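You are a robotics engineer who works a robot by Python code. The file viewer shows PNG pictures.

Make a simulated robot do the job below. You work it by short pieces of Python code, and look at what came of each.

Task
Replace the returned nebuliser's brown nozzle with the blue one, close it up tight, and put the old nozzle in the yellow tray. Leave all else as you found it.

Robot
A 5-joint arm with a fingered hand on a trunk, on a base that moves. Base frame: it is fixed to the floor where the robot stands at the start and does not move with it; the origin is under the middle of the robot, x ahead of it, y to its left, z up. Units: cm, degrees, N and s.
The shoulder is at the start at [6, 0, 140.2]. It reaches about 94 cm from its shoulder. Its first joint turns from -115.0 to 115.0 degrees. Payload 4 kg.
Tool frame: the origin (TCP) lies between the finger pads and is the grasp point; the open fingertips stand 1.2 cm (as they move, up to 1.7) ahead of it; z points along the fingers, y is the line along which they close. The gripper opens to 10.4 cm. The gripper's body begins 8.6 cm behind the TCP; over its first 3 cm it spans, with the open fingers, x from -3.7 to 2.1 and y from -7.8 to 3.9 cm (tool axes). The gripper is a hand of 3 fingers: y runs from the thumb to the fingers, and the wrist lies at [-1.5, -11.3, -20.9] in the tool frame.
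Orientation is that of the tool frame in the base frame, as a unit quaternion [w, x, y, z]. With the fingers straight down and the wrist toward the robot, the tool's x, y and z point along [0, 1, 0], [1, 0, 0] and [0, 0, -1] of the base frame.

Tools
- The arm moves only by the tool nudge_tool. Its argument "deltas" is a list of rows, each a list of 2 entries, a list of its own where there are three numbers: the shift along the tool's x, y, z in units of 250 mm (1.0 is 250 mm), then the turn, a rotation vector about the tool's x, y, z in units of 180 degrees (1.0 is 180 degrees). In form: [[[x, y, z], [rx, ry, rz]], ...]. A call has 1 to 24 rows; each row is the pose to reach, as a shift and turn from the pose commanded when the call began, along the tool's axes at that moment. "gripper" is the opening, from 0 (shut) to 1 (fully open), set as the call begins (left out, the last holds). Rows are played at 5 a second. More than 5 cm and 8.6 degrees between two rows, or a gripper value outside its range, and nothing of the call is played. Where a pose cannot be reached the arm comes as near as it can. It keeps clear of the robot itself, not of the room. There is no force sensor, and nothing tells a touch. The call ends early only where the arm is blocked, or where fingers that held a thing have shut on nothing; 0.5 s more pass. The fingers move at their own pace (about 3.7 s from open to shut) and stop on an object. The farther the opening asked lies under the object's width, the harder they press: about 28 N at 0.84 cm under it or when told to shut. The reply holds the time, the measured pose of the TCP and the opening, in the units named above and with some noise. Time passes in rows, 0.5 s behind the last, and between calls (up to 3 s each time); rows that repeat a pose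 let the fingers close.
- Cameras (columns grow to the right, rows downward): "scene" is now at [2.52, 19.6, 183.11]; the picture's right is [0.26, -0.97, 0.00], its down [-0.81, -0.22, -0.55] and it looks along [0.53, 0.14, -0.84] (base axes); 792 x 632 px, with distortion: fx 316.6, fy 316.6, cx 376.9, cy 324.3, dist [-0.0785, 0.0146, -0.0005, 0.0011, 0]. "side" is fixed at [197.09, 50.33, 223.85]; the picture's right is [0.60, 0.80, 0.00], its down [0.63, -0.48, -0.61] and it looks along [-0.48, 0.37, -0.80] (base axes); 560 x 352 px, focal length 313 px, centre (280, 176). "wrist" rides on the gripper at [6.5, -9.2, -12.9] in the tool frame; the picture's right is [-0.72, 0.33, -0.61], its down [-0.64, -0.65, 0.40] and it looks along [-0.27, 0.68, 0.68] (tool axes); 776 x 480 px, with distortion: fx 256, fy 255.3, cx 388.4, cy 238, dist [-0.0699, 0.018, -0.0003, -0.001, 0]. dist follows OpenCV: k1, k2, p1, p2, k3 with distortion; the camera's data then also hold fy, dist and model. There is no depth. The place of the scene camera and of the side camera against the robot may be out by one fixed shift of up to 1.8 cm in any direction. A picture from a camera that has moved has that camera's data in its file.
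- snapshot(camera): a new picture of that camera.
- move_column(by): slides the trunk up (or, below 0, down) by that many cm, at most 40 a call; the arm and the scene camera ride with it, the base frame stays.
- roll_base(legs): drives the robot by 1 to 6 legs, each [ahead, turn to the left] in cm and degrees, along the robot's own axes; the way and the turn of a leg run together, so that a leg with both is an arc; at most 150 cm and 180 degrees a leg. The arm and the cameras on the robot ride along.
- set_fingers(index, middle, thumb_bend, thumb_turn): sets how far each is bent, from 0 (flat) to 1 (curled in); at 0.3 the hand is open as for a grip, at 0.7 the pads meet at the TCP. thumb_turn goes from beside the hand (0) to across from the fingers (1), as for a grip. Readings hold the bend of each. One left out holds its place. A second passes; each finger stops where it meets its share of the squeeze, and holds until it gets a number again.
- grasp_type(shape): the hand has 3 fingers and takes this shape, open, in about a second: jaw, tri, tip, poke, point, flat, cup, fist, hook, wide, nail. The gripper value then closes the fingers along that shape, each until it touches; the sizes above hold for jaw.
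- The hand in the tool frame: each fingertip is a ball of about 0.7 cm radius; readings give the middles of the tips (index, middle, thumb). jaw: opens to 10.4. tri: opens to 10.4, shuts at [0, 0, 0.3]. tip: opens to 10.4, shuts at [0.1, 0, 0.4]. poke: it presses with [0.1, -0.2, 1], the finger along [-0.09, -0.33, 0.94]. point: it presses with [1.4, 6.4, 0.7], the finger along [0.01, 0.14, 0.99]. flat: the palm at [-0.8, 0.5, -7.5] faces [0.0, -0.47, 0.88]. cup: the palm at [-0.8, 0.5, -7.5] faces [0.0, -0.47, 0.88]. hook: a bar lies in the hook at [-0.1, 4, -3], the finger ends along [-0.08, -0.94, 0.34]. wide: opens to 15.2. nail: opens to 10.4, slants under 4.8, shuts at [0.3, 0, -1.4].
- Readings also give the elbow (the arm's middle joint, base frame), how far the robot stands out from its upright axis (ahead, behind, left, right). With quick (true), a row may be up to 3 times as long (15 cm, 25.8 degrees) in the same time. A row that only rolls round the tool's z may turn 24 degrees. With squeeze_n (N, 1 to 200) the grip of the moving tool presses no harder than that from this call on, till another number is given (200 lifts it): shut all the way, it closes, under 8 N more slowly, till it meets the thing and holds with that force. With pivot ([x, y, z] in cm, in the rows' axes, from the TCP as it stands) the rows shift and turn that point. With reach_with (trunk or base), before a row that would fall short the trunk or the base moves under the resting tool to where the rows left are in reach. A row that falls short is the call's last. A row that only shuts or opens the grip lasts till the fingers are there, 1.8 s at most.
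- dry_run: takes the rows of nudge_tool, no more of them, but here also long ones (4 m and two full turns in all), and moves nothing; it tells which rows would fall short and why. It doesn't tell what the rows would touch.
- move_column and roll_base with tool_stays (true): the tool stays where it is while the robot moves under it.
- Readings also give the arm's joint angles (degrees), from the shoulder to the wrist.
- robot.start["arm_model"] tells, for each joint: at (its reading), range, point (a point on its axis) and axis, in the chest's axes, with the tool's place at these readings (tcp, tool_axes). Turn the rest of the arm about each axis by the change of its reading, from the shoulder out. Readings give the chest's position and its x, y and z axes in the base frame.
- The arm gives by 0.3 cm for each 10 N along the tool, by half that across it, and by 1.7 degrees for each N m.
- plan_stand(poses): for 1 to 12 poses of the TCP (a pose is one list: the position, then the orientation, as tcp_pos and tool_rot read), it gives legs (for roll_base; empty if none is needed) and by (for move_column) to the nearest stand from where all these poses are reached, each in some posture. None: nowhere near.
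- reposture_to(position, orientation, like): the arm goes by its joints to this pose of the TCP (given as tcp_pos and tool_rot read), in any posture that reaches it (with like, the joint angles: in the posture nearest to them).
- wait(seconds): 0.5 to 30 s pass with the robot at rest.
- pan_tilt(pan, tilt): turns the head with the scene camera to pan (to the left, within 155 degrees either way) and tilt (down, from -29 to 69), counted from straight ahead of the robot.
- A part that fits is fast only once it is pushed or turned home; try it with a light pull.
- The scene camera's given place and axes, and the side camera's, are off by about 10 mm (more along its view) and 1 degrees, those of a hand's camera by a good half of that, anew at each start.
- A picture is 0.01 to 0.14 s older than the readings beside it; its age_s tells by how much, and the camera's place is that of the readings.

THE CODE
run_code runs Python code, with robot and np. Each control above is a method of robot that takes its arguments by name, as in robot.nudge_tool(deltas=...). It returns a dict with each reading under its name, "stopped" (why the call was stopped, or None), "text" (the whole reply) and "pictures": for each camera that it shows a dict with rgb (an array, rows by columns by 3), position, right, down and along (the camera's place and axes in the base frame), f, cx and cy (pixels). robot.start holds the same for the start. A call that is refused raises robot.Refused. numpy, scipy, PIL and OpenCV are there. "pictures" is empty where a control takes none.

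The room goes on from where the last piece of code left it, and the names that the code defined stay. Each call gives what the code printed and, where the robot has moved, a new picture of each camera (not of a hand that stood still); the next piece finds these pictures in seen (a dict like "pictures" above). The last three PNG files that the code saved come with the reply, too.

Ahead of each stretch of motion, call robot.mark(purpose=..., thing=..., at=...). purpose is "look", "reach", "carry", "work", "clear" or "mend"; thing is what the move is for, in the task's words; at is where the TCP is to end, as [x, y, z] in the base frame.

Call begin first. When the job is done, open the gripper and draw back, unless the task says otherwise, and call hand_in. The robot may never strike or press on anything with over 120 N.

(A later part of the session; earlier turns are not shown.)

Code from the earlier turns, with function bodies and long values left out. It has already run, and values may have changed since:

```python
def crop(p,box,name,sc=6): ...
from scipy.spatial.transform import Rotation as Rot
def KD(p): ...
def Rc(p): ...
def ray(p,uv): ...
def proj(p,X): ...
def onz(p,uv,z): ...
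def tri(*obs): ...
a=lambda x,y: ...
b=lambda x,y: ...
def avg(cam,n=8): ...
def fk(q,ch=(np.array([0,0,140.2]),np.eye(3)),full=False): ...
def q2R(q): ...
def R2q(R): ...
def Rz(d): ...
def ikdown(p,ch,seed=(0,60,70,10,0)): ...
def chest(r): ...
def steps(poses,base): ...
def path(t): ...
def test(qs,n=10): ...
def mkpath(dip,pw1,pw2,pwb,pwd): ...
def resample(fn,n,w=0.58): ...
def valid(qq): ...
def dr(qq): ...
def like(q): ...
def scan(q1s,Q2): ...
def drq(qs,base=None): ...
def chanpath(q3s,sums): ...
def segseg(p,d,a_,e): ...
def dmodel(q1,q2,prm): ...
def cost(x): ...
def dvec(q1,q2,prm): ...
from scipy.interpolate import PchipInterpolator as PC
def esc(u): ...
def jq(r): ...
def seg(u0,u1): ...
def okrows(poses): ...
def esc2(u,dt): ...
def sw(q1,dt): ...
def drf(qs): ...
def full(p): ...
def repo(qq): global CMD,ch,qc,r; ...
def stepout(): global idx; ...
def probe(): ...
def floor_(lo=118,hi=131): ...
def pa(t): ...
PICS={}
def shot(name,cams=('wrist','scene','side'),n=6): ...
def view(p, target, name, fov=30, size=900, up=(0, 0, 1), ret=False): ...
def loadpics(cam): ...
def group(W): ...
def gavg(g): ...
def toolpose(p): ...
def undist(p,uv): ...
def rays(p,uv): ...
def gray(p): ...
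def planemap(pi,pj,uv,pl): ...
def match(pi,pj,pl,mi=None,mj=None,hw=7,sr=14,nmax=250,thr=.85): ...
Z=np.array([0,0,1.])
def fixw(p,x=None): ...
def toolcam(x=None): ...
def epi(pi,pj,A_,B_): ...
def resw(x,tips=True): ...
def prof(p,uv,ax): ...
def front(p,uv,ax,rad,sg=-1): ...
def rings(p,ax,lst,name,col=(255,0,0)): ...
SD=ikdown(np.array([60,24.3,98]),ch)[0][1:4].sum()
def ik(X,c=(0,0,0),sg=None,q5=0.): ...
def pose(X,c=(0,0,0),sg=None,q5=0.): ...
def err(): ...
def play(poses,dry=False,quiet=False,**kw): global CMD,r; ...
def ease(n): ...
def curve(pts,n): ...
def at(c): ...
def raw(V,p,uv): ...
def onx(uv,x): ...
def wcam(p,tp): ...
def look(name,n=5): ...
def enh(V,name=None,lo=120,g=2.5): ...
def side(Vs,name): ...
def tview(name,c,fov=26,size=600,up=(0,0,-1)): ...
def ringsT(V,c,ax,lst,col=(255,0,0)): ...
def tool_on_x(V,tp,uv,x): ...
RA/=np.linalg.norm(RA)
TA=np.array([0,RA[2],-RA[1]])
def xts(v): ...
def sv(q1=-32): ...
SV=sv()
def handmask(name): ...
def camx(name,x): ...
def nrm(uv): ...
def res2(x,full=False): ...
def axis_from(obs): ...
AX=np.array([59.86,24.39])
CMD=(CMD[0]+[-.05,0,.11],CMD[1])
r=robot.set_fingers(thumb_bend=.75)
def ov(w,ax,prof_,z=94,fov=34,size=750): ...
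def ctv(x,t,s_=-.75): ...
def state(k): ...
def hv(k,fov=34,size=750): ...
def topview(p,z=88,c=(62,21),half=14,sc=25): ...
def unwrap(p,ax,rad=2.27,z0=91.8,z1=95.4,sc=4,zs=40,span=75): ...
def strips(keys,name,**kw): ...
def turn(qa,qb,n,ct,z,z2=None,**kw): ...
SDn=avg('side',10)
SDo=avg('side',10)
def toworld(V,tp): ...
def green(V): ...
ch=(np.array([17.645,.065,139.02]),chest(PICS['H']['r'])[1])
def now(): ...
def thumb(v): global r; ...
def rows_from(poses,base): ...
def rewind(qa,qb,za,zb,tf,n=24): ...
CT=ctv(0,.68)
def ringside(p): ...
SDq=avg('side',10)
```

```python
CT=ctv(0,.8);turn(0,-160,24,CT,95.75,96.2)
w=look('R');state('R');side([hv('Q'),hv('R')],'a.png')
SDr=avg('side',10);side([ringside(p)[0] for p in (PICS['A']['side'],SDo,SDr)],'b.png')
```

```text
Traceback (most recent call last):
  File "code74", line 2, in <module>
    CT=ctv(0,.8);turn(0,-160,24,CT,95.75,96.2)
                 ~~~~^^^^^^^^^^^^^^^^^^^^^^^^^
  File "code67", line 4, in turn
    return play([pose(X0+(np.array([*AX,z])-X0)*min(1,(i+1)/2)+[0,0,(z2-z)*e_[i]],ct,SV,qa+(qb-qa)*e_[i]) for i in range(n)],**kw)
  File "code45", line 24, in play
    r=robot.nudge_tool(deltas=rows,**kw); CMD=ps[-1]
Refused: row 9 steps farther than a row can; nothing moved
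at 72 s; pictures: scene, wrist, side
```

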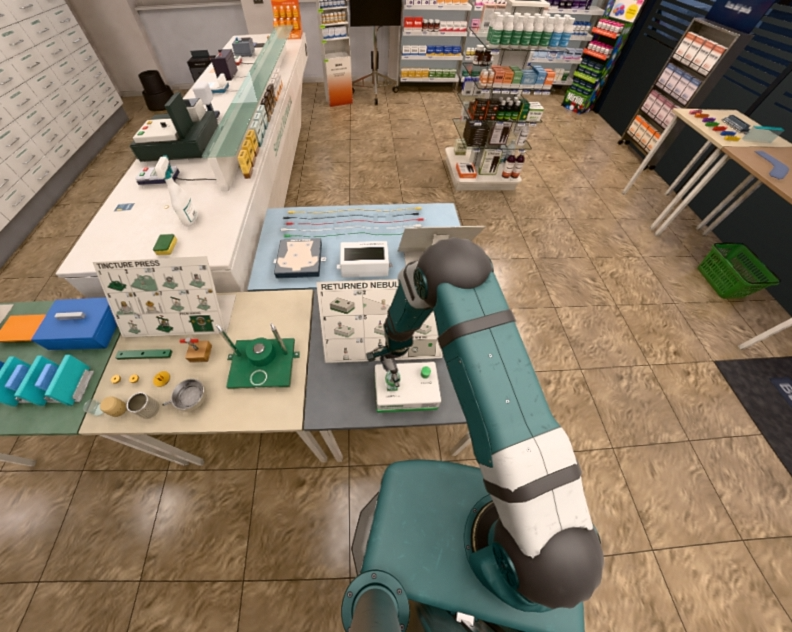

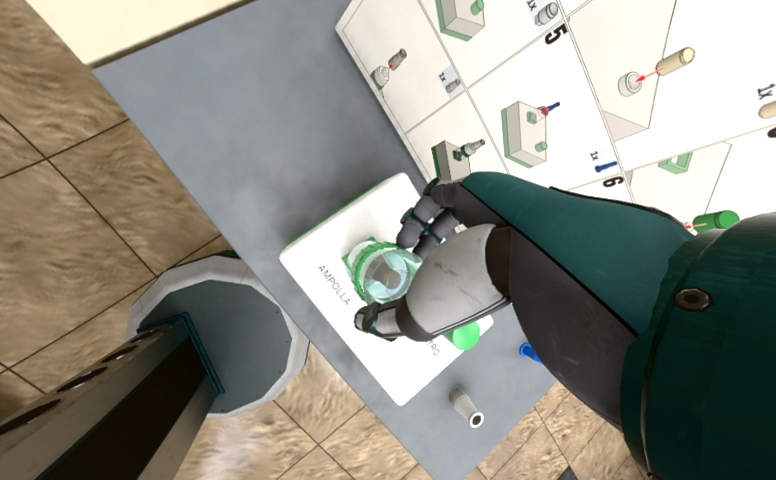

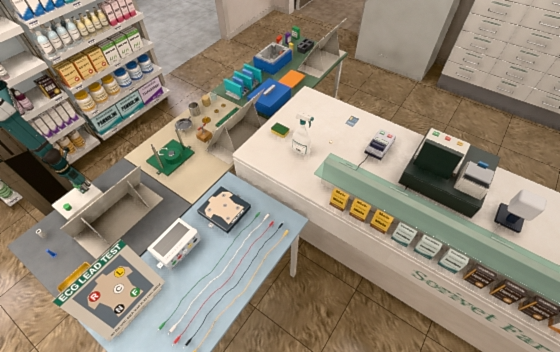

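```python
def trap(n):
    v=np.ones(n);v[0]=v[-1]=.4;v[1]=v[-2]=.8;return np.cumsum(v)/v.sum()
def turn(qa,qb,n,ct,z,z2=None,**kw):
    X0=at(ct);e_=trap(n);z2=z if z2 is None else z2
    return play([pose(X0+(np.array([*AX,z])-X0)*min(1,(i+1)/2)+[0,0,(z2-z)*e_[i]],ct,SV,qa+(qb-qa)*e_[i]) for i in range(n)],**kw)
CT=ctv(0,.8);turn(0,-160,23,CT,95.75,96.2)
w=look('R');state('R');side([hv('Q'),hv('R')],'a.png')
SDr=avg('side',10);side([ringside(p)[0] for p in (PICS['A']['side'],SDo,SDr)],'b.png')
```

```text
t 77.3 tcp [60.63 24.62 95.45] err [-0.07 -0.01  0.02] [ 0.06 -0.08  0.13] open 4.06 [[0.83, 2.92, -2.22], [-1.12, 3.18, -1.79], [-0.42, -1.88, 0.4]] [0.69, 0.62, 0.65, 1.0] [ -36.9   59.3  109.9   10.7 -160.1]
R axis in tool [0.   0.74 1.46] tips r [3.05 3.09 2.51] z [95.48 94.98 96.28] 
 [[0.83, 3.67, -0.02], [-1.12, 3.62, 0.48], [-0.42, -1.74, -0.81]]
at 77 s; pictures: scene, wrist, side, a.png, b.png
```

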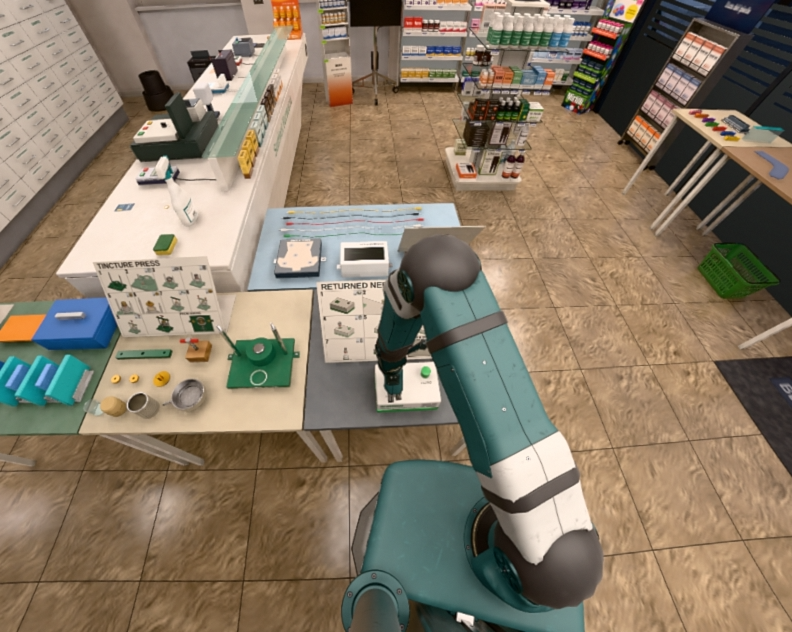

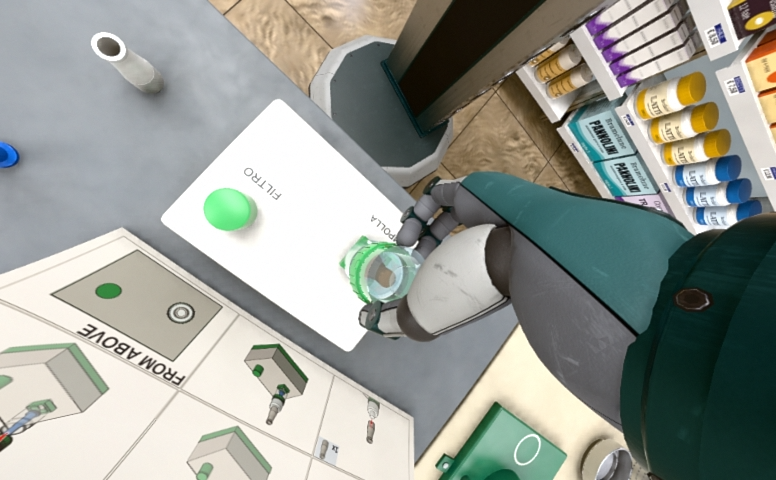

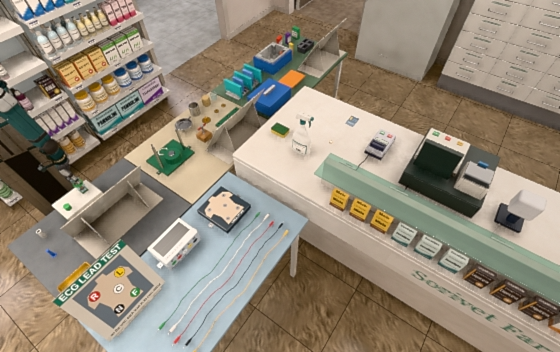

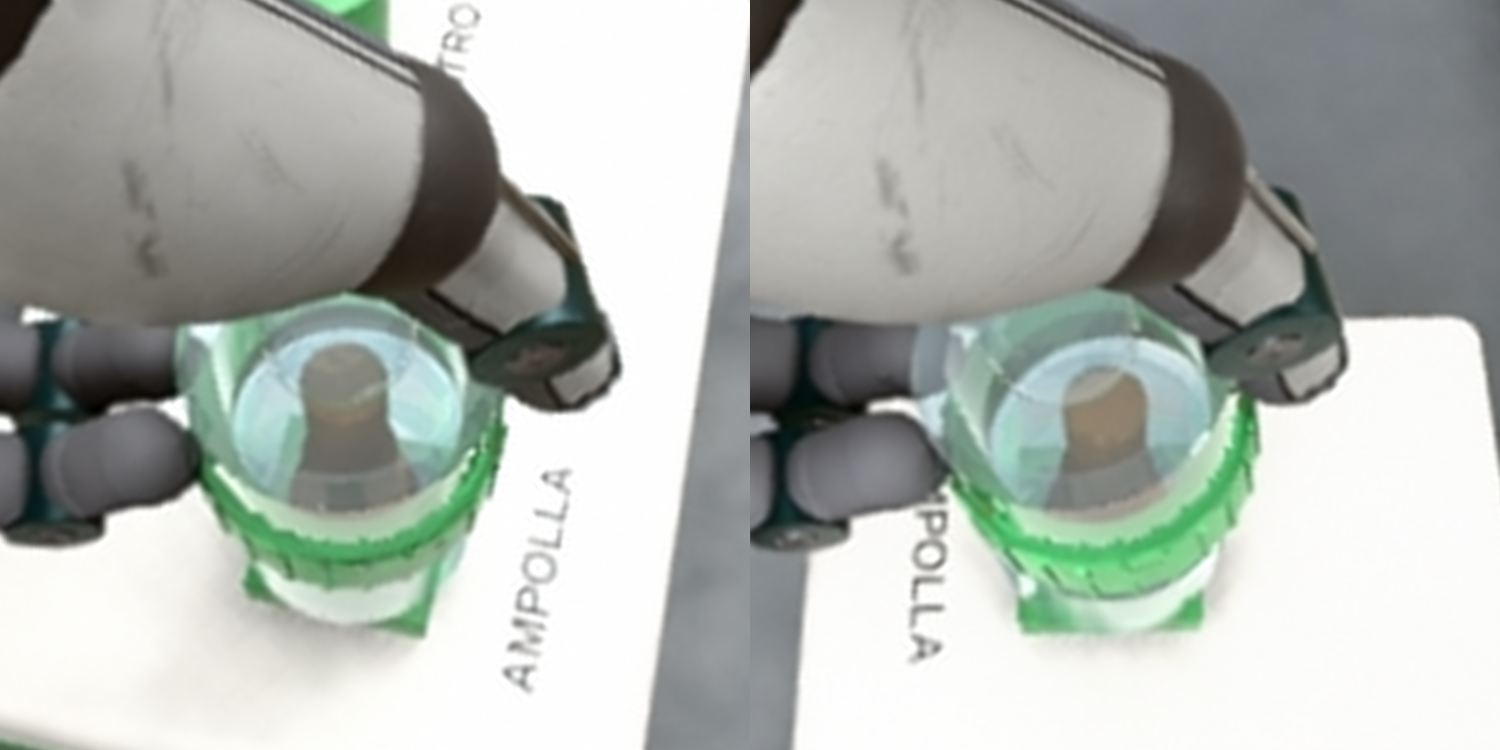

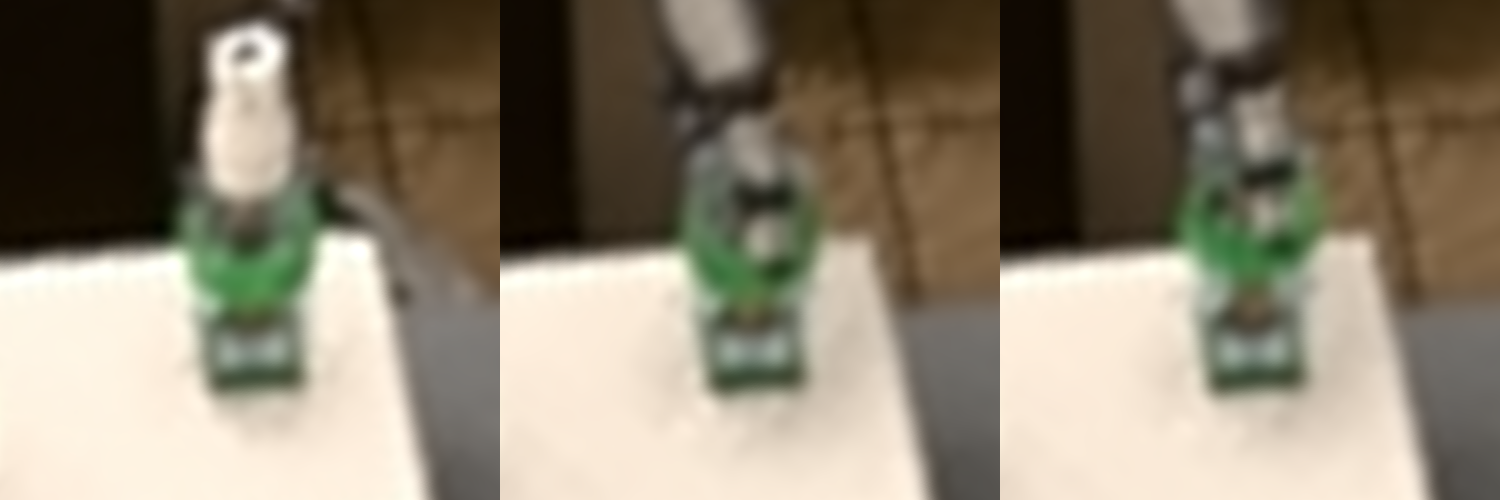

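```python
VR=tview('R',ctv(0,.8,.3),30,1100,up=-RA)
def capmodel(p):
    c=ctv(p[0],p[1],p[2]);ax=-RA+np.tan(np.radians(p[3]))*TA+np.tan(np.radians(p[4]))*np.array([1,0,0]);return c,ax/np.linalg.norm(ax)
CAPP=[(2.25,0),(2.25,1.45),(2.1,3.4),(.95,4.1)]
side([VR],'a.png')
VQ=tview('Q',ctv(0,.8,.3),30,1100,up=-RA)
side([ringsT(VQ,*capmodel([0,.82,1.8,0,0]),CAPP)],'b.png')
```

```text
at 77 s; pictures: a.png, b.png
```

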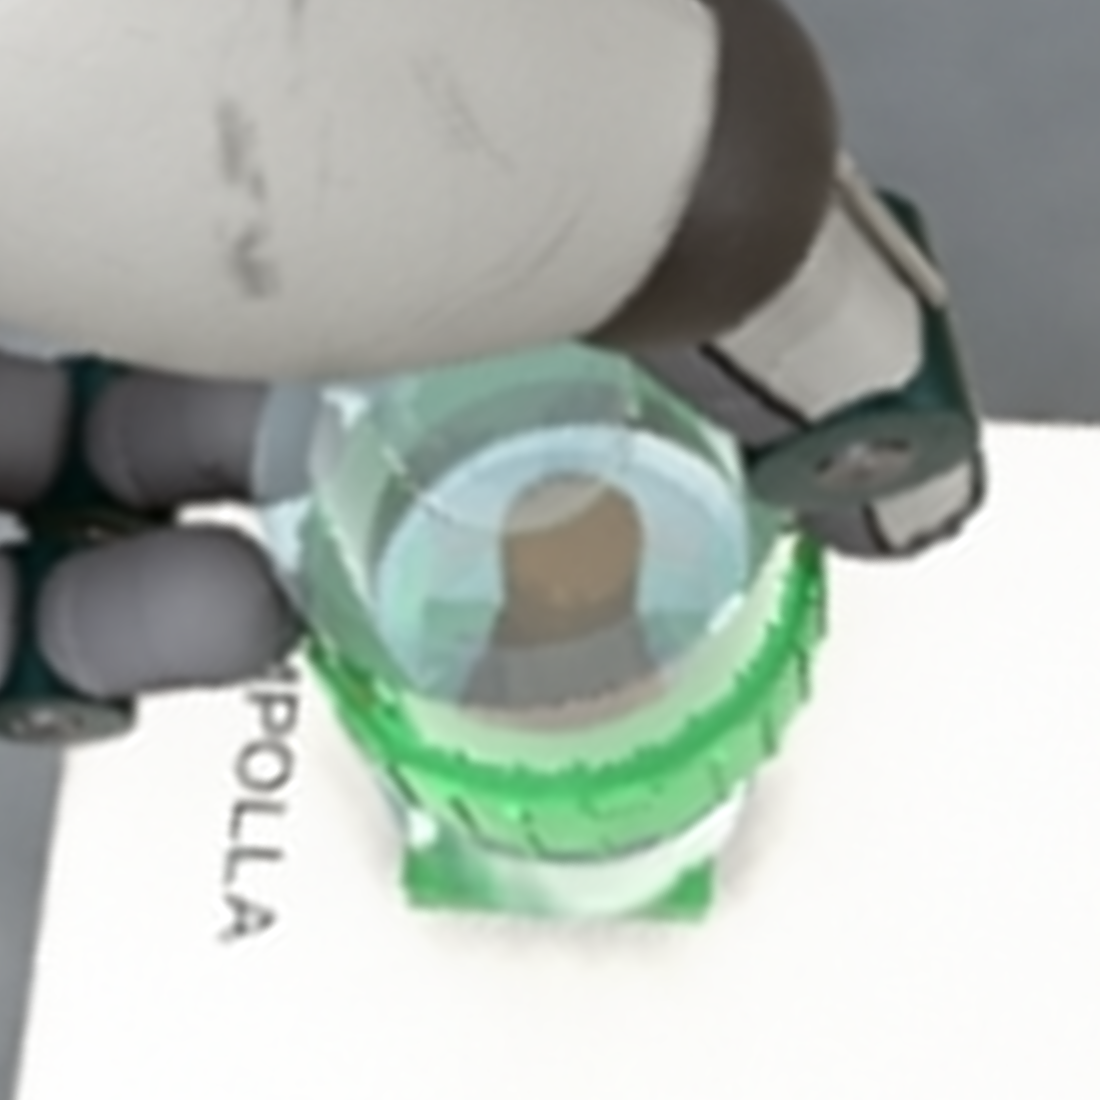

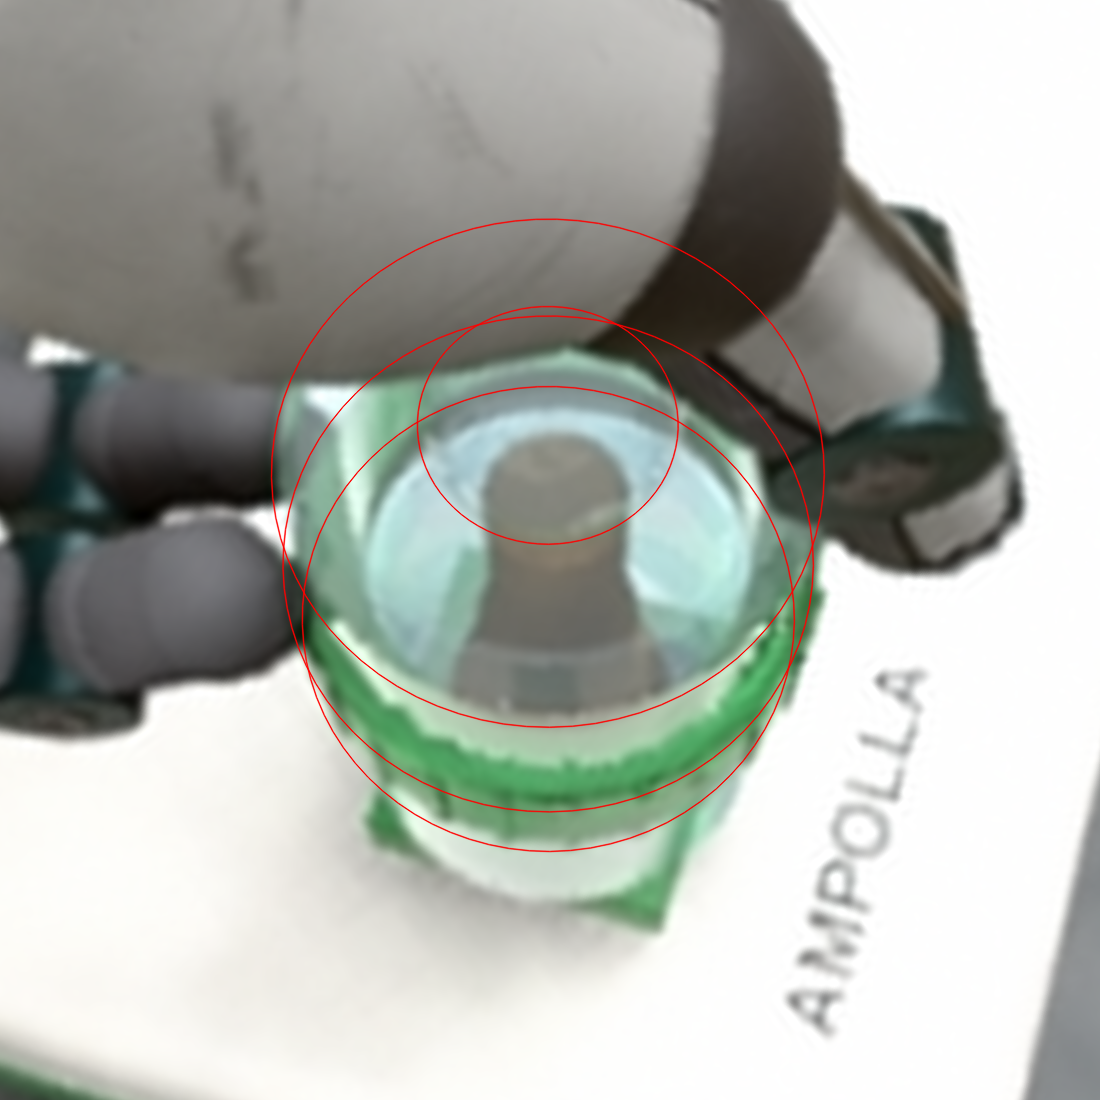

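```python
CB=ctv(.15,.55,1.6);TS=np.array([60.8,14.3]);X0=at(CB)
robot.mark(purpose='carry',thing='nebuliser top with the green ring',at=[*TS,89.7])
pts=curve([[*X0,SV,-160],[X0[0]-.1,X0[1],97.3,SV+3,-160]],6)
play([pose(p[:3],CB,p[3],p[4]) for p in pts],dry=True)
w=look('S');VS_=tview('S',ctv(0,.8,.3),36,1100,up=-RA);side([ringsT(VS_,*capmodel([.15,.55,1.6,9,-4]),CAPP)],'a.png')
```

```text
t 78.9 tcp [60.59 24.67 98.87] err [-0.11  0.06  0.03] [ 0.06 -0.08  0.15] open 4.06 [[0.83, 2.92, -2.22], [-1.05, 3.23, -1.73], [-0.42, -1.88, 0.4]] [0.69, 0.62, 0.65, 1.0] [ -37.1   54.3  110.5   18.1 -160. ]
at 79 s; pictures: scene, wrist, side, a.png
```

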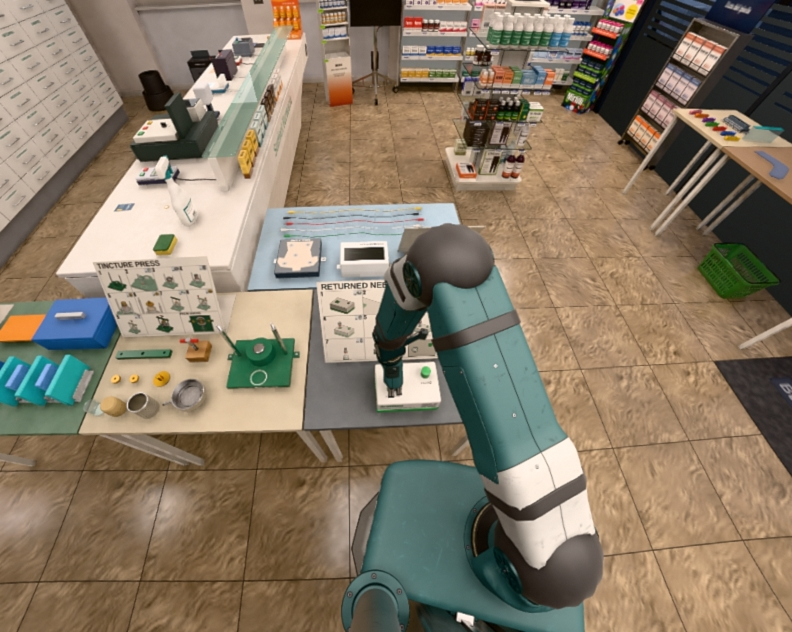

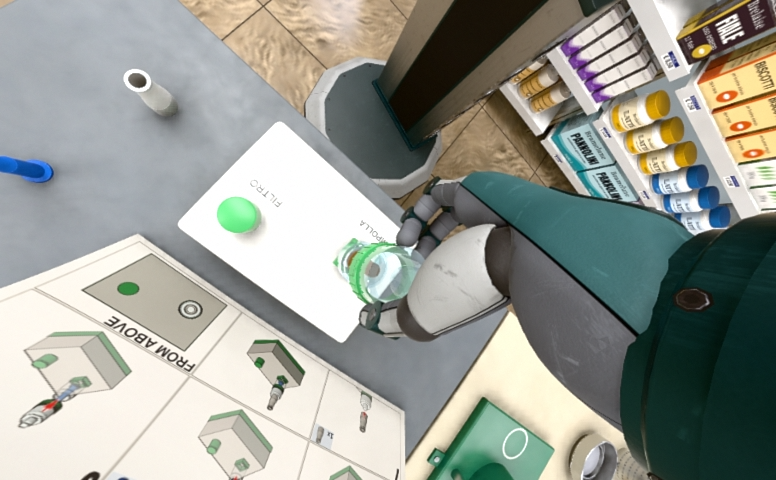

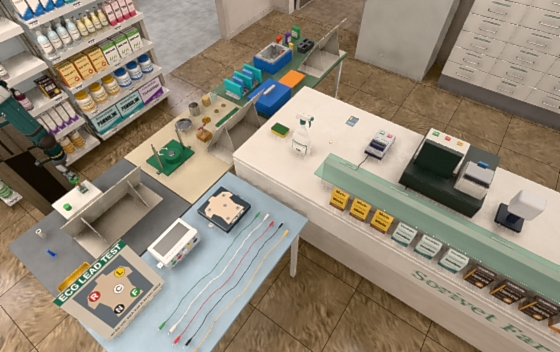

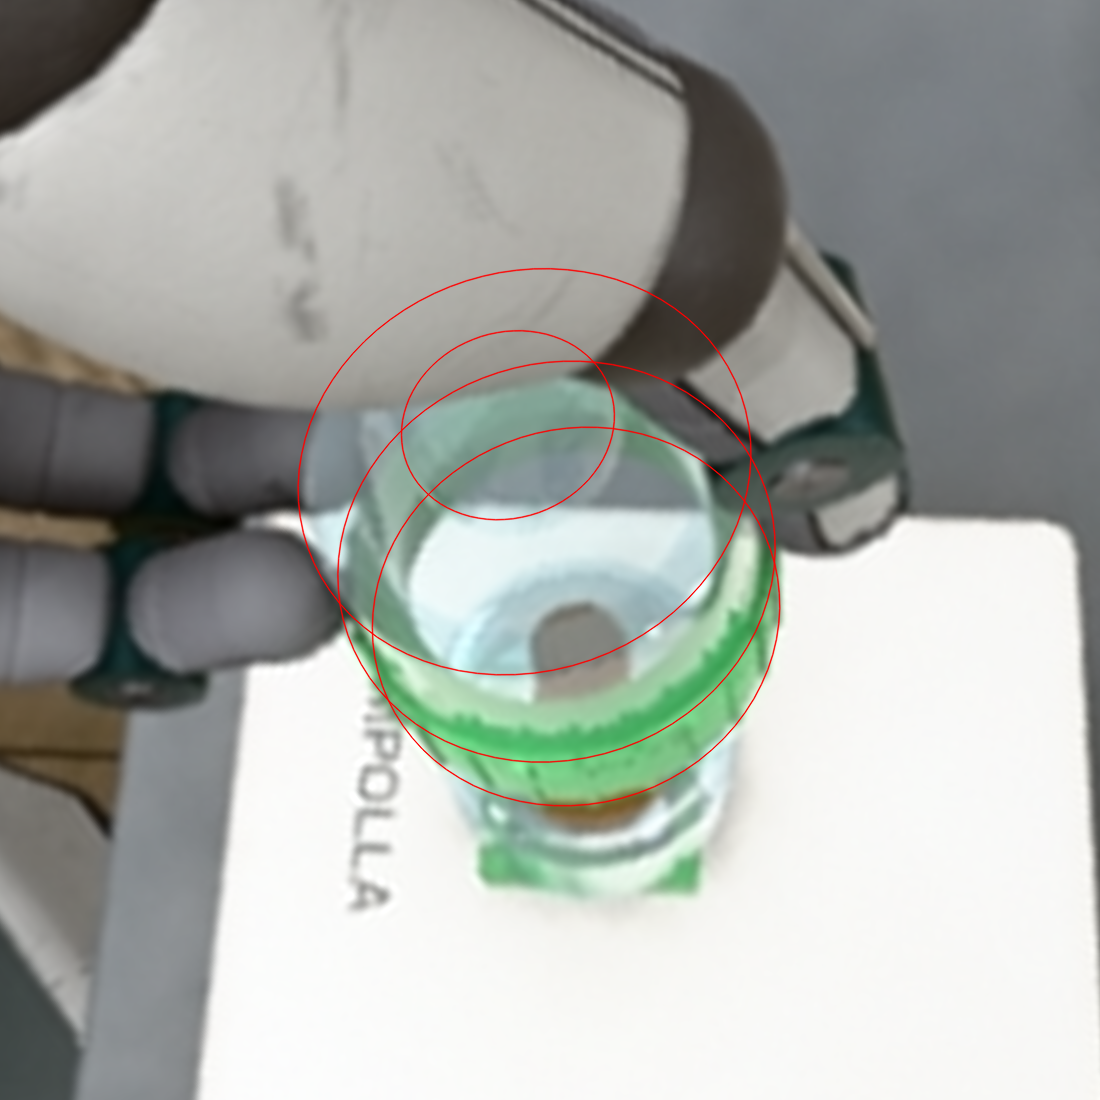

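```python
X0=at(CB)
pts=curve([[*X0,SV+3,-160],[60.2,19.2,96.6,186,-165],[60.7,14.8,92.5,188,-169],[*TS,88.15,188,-169]],14)
play([pose(p[:3],CB,p[3],p[4]) for p in pts],dry=True)
print(CMD[1]@capmodel([.15,.55,1.6,9,-4])[1])
w=look('T');VT=tview('T',ctv(0,.8,.3),44,1000,up=-RA);side([ringsT(VT,*capmodel([.15,.55,1.6,9,-4]),CAPP)],'a.png')
VCup=view(w,(*AX,92),'b.png',30,1100)
```

```text
t 82.0 tcp [61.5  14.66 89.66] err [-0.14 -0.06  0.09] [-0.    0.11  0.28] open 4.06 [[0.81, 2.82, -2.31], [-1.06, 3.1, -1.8], [-0.42, -1.88, 0.4]] [0.7, 0.63, 0.65, 1.0] [ -24.    67.9  105.7   14.5 -169.3]
[-0.04  0.09  1.  ]
at 82 s; pictures: scene, wrist, side, a.png, b.png
```

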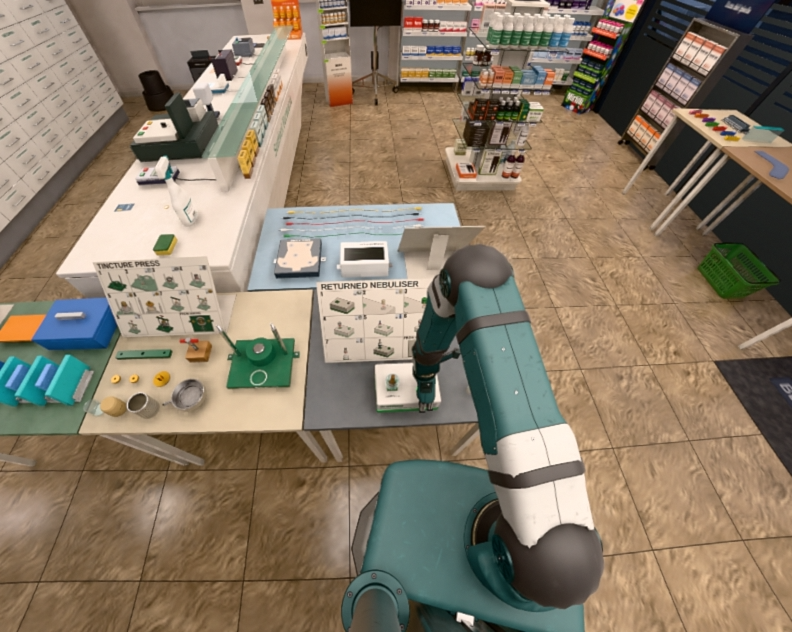

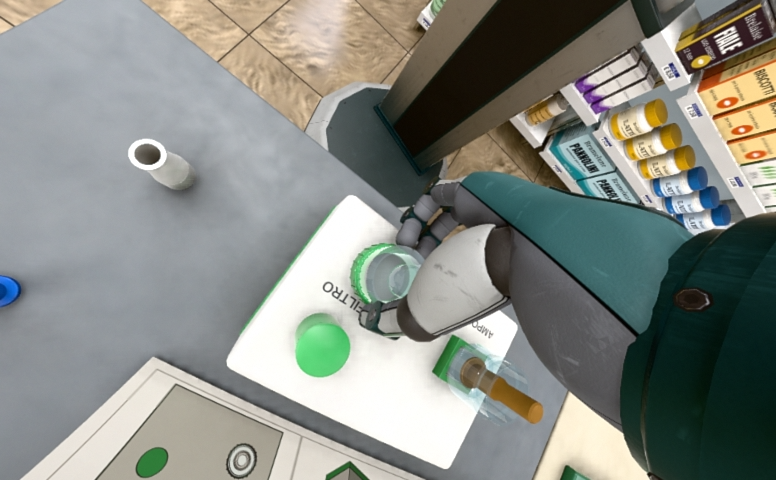

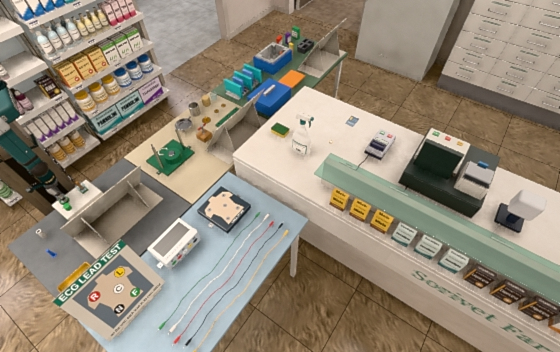

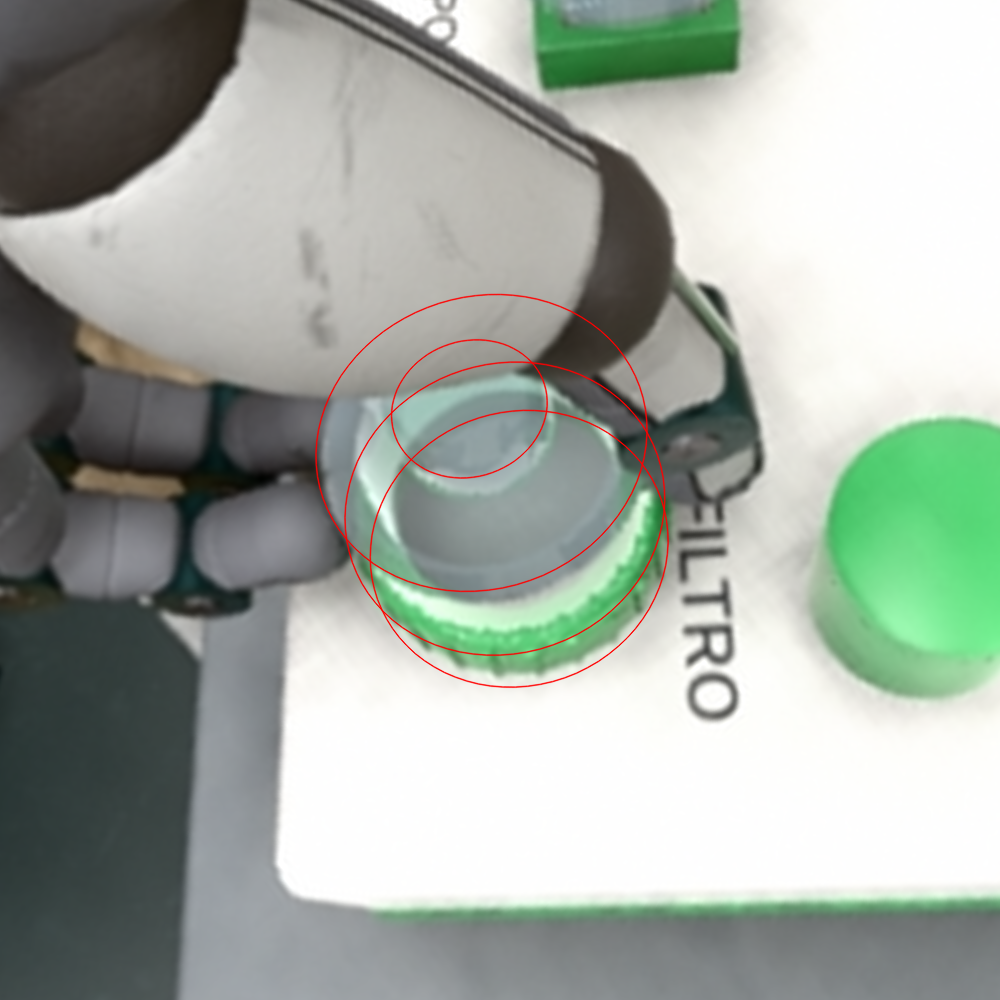

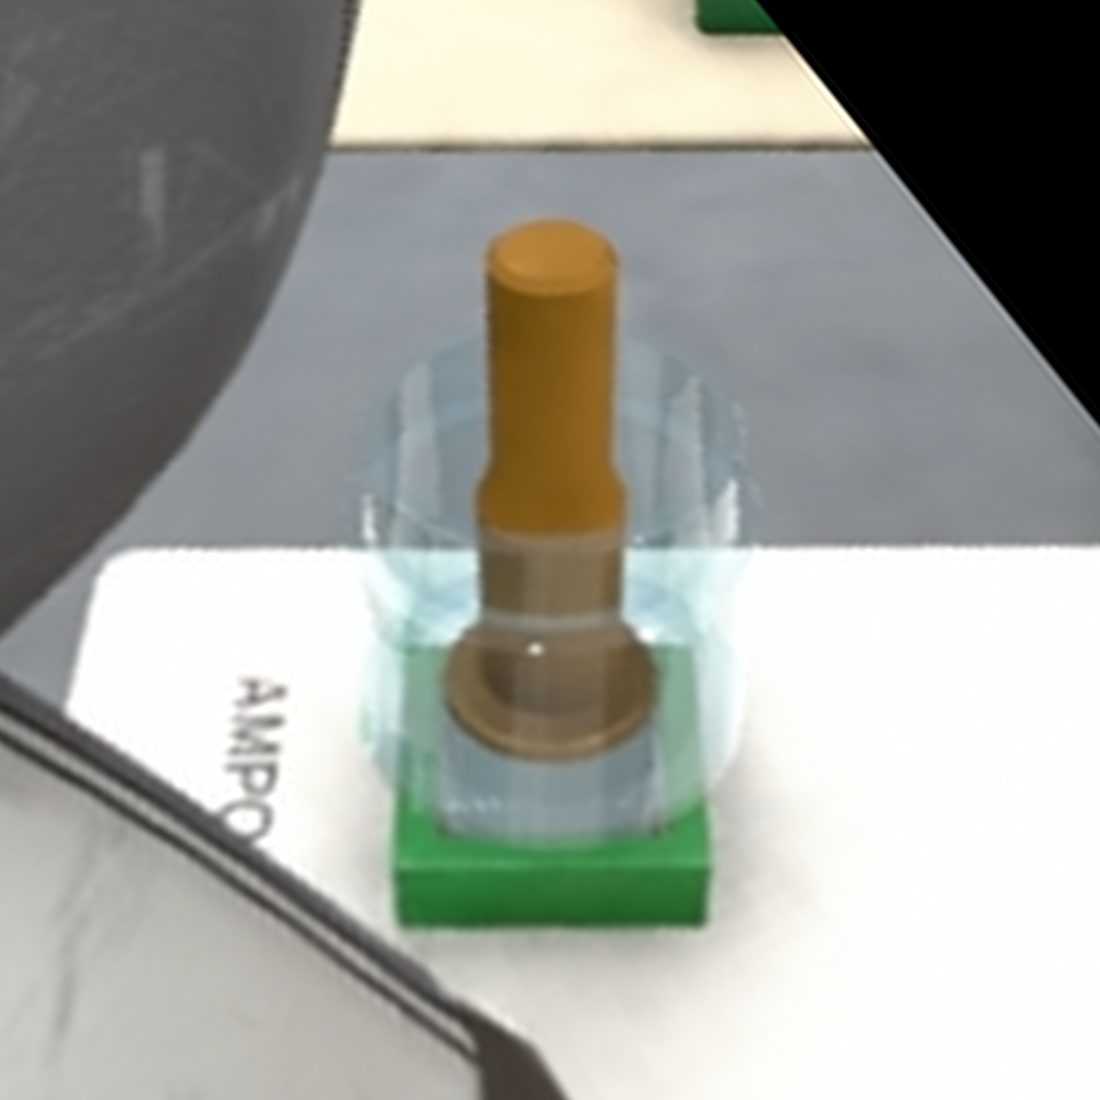

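```python
print('noz top',prof(VCup,(553,255),AX),'foot',front(VCup,(551,761),AX,1.15),'rim far',front(VCup,(552,317),AX,1.85,1),'near',front(VCup,(552,536),AX,1.6),front(VCup,(552,615),AX,1.85),front(VCup,(552,615),AX,2.1),[prof(VCup,u,AX) for u in [(358,480),(752,480),(360,700),(746,700)]])
robot.mark(purpose='clear',thing='nebuliser top with the green ring',at=[*TS,97])
thumb(.42);w=look('U')
X0=CMD[0];tw=CMD[1]@TA;tw[2]=0
pts=curve([[*X0,188,-169],[*(X0+.9*tw+[0,0,1.2]),188,-169],[*(X0+.9*tw+[0,0,5]),185,-169],[*(X0+.9*tw+[0,1,8.5]),180,-150]],9)
play([pose(p[:3],(0,0,0),p[3],p[4]) for p in pts],dry=True)
w=look('V');side([view(PICS['U']['w'],(*TS,89.5),None,30,700),view(w,(*TS,89.5),None,22,700)],'a.png')
robot.mark(purpose='reach',thing='brown nozzle',at=[*AX,95])
r=robot.grasp_type(shape='jaw');print(r['fingertips'])
```

```text
noz top (-0.03, 95.54) foot 90.1 rim far 93.58 near 93.57 92.82 93.06 [(1.88, 93.1), (-1.98, 93.12), (2.05, 90.1), (-2.11, 90.12)]
None [0.69, 0.62, 0.4, 1.0] [[0.81, 3.64, -0.15], [-1.06, 3.56, 0.43], [-0.27, -4.05, -2.77]] [-0.09 -0.05  0.04] [0.03 0.01 0.18]
t 85.5 tcp [60.63 15.46 98.16] err [-0.02 -0.08 -0.1 ] [-0.   -0.   -0.09] open 6.27 [[0.81, 2.82, -2.31], [-1.06, 3.1, -1.8], [-0.03, -4.36, 0.28]] [0.69, 0.62, 0.44, 0.99] [ -26.8   53.3  119.5    7.2 -150. ]
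[[0.59, 5.63, 0.35], [-1.05, 5.56, 0.32], [0.0, -5.89, 0.19]]
at 87 s; pictures: scene, wrist, side, a.png
```

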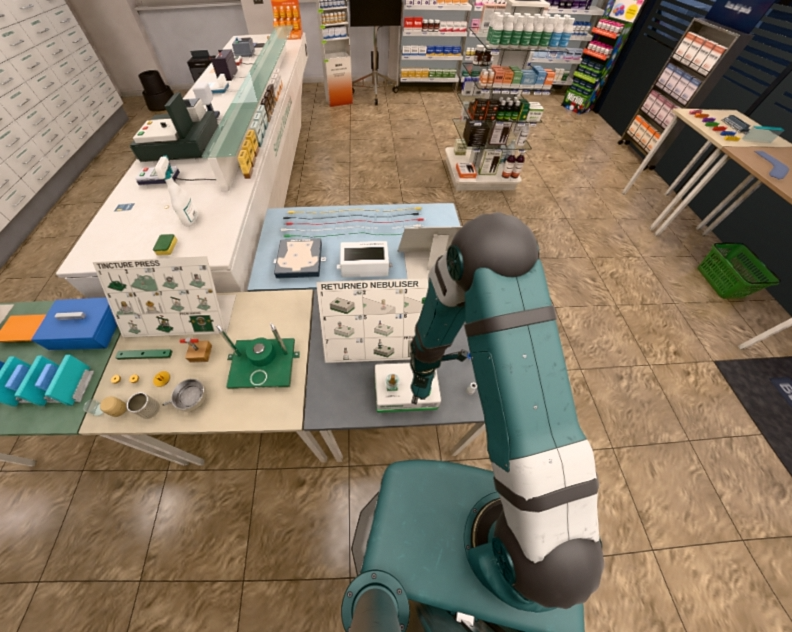

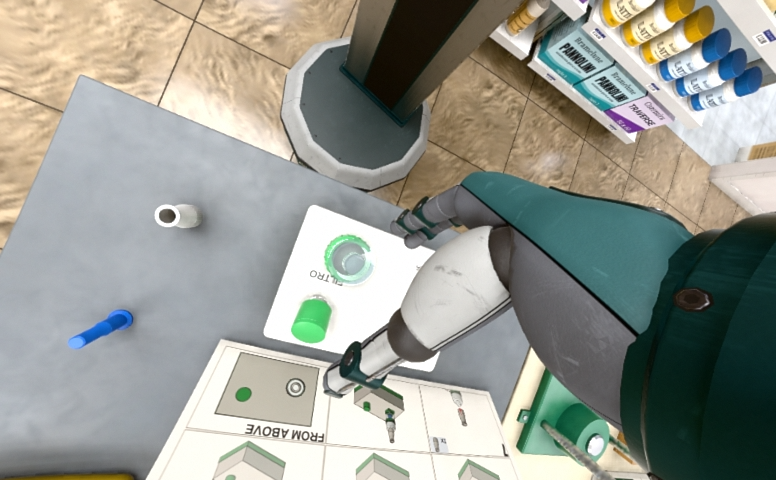

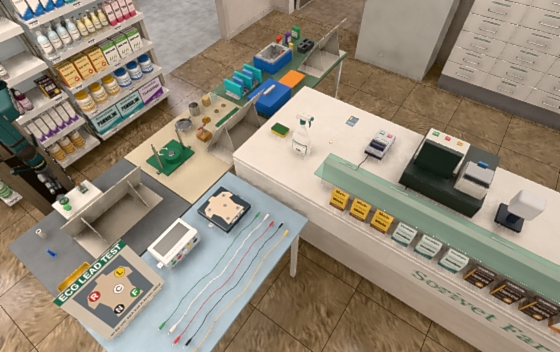

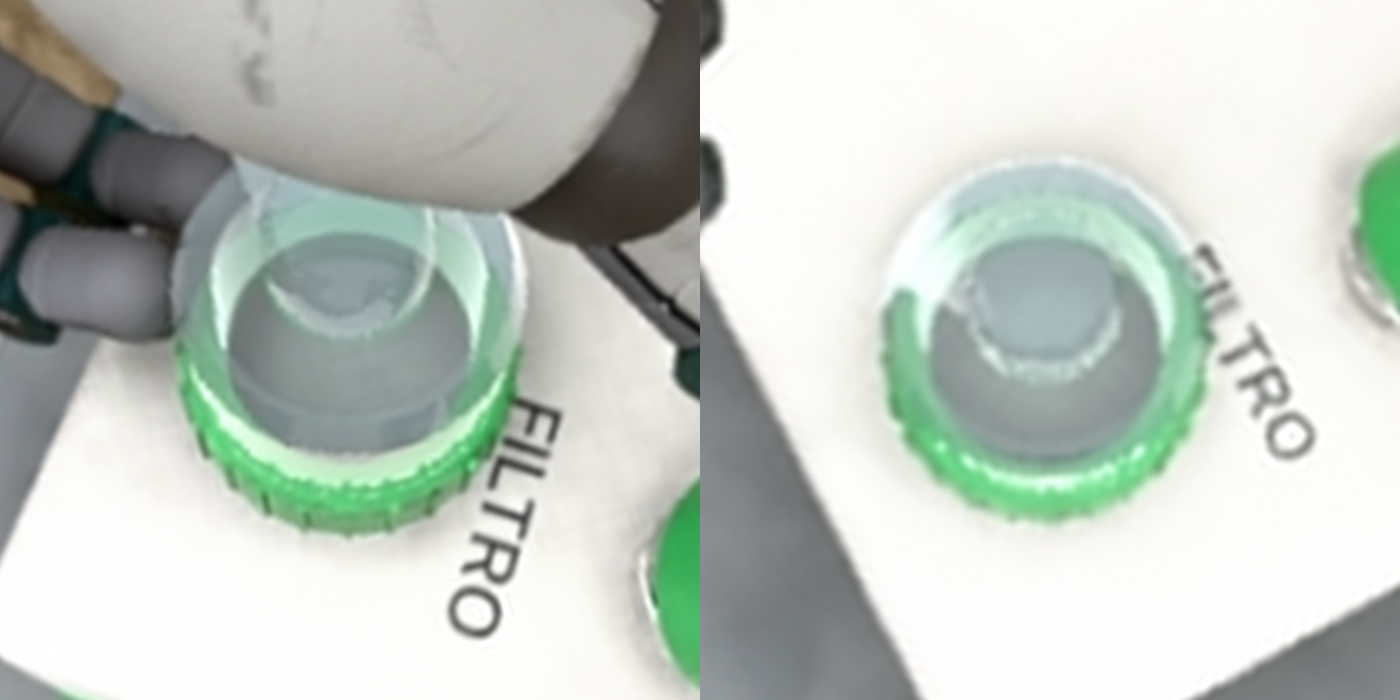

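```python
CN=np.array([-.24,0,0]);X0=at(CN);n=23;e_=trap(n)
pp=PC([0,.3,.7,1],np.array([X0,[60.5,16.8,100.6],[60.1,22,100.3],[*AX,97.2]]))(e_)
ps=[pose(pp[i],CN,180+(SD-180)*e_[i],-150*(1-e_[i])) for i in range(n)];print(steps(ps,CMD).max(0))
play(ps,dry=True,gripper=.24,squeeze_n=14)
w=look('W');NPROF=[(.58,5.5),(.73,2.6),(1.15,0)]
def nov(w,ax,z0,fov=26,size=900): return ringsT(view(w,(*ax,z0+4),None,fov,size),(*ax,z0),Z,NPROF)
side([nov(w,AX,90)],'a.png')
```

```text
[0.76 7.39]
t 91.7 tcp [59.73 24.59 97.2 ] err [-0.08 -0.03  0.07] [ 0.08  0.09 -0.15] open 2.59 [[0.57, 1.84, 0.34], [-1.08, 1.97, 0.44], [0.03, -1.99, 0.28]] [0.61, 0.61, 0.6, 1.0] [-32.1  58.  125.7 -40.6   0.2]
at 92 s; pictures: scene, wrist, side, a.png
```

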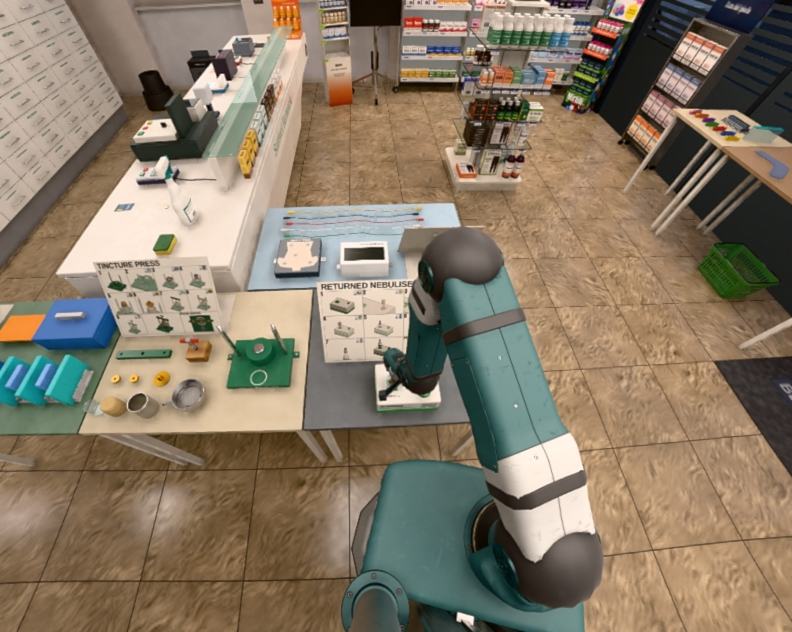

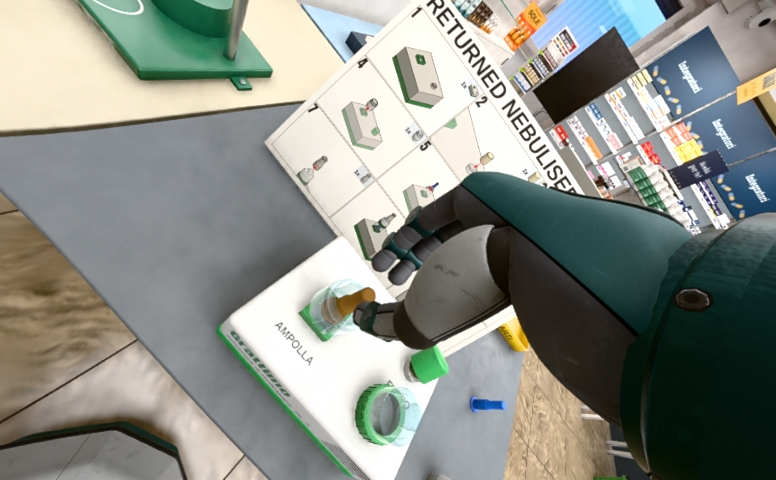

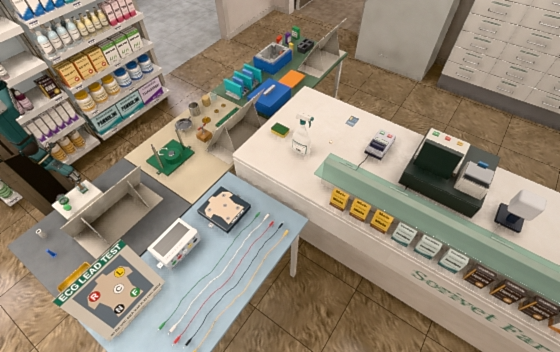

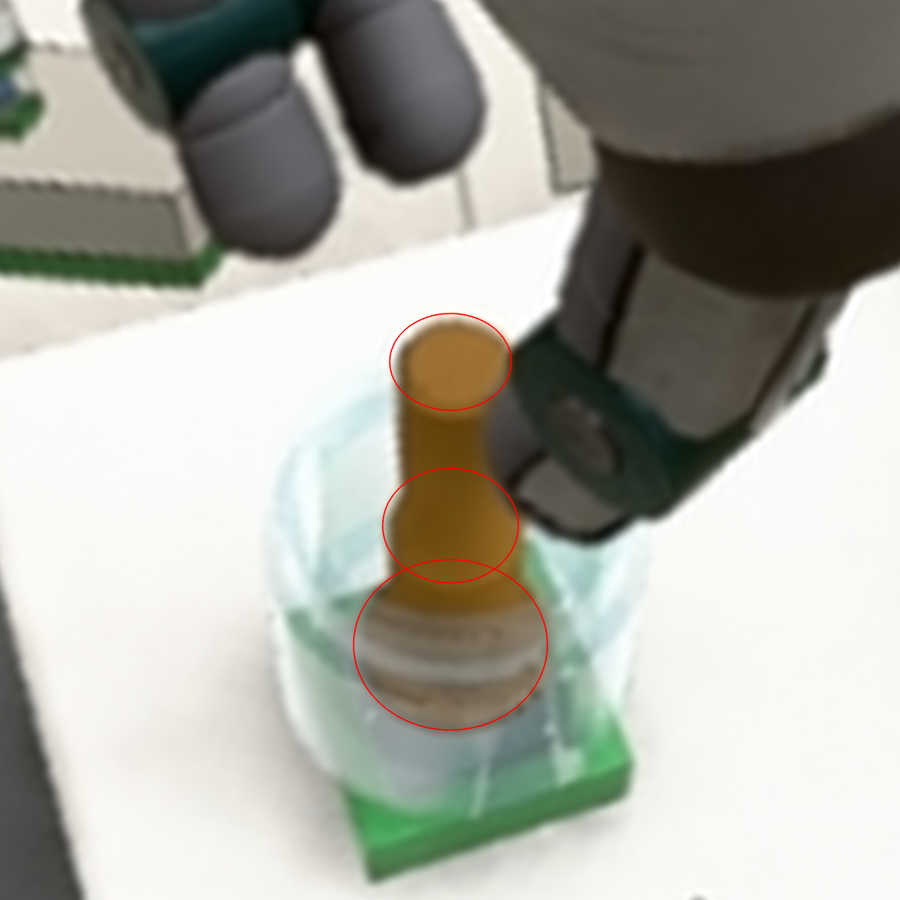

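```python
FC=np.array([66.6,15.0])
side([view(PICS[k]['w'],(*FC,90),None,f,500) for k,f in [('D',16),('W',16),('T',28)]],'a.png')
side([view(PICS[k]['w'],(*FC,90),None,f,700) for k,f in [('U',34),('V',20)]],'b.png')
SDw=avg('side',10);side([view(p,(66,15.3,89.5),None,4,600) for p in (PICS['A']['side'],SDw)],'c.png')
for k in 'TU':
    rr=PICS[k]['r'];P,R=PICS[k]['w']['tp'];print(P+np.array(rr['fingertips'])@R.T)
```

```text
[[58.05 12.99 90.42]
 [57.62 14.79 89.79]
 [63.04 15.45 90.3 ]]
[[58.1  13.01 90.36]
 [57.67 14.81 89.73]
 [65.6  15.95 91.88]]
at 92 s; pictures: a.png, b.png, c.png
```

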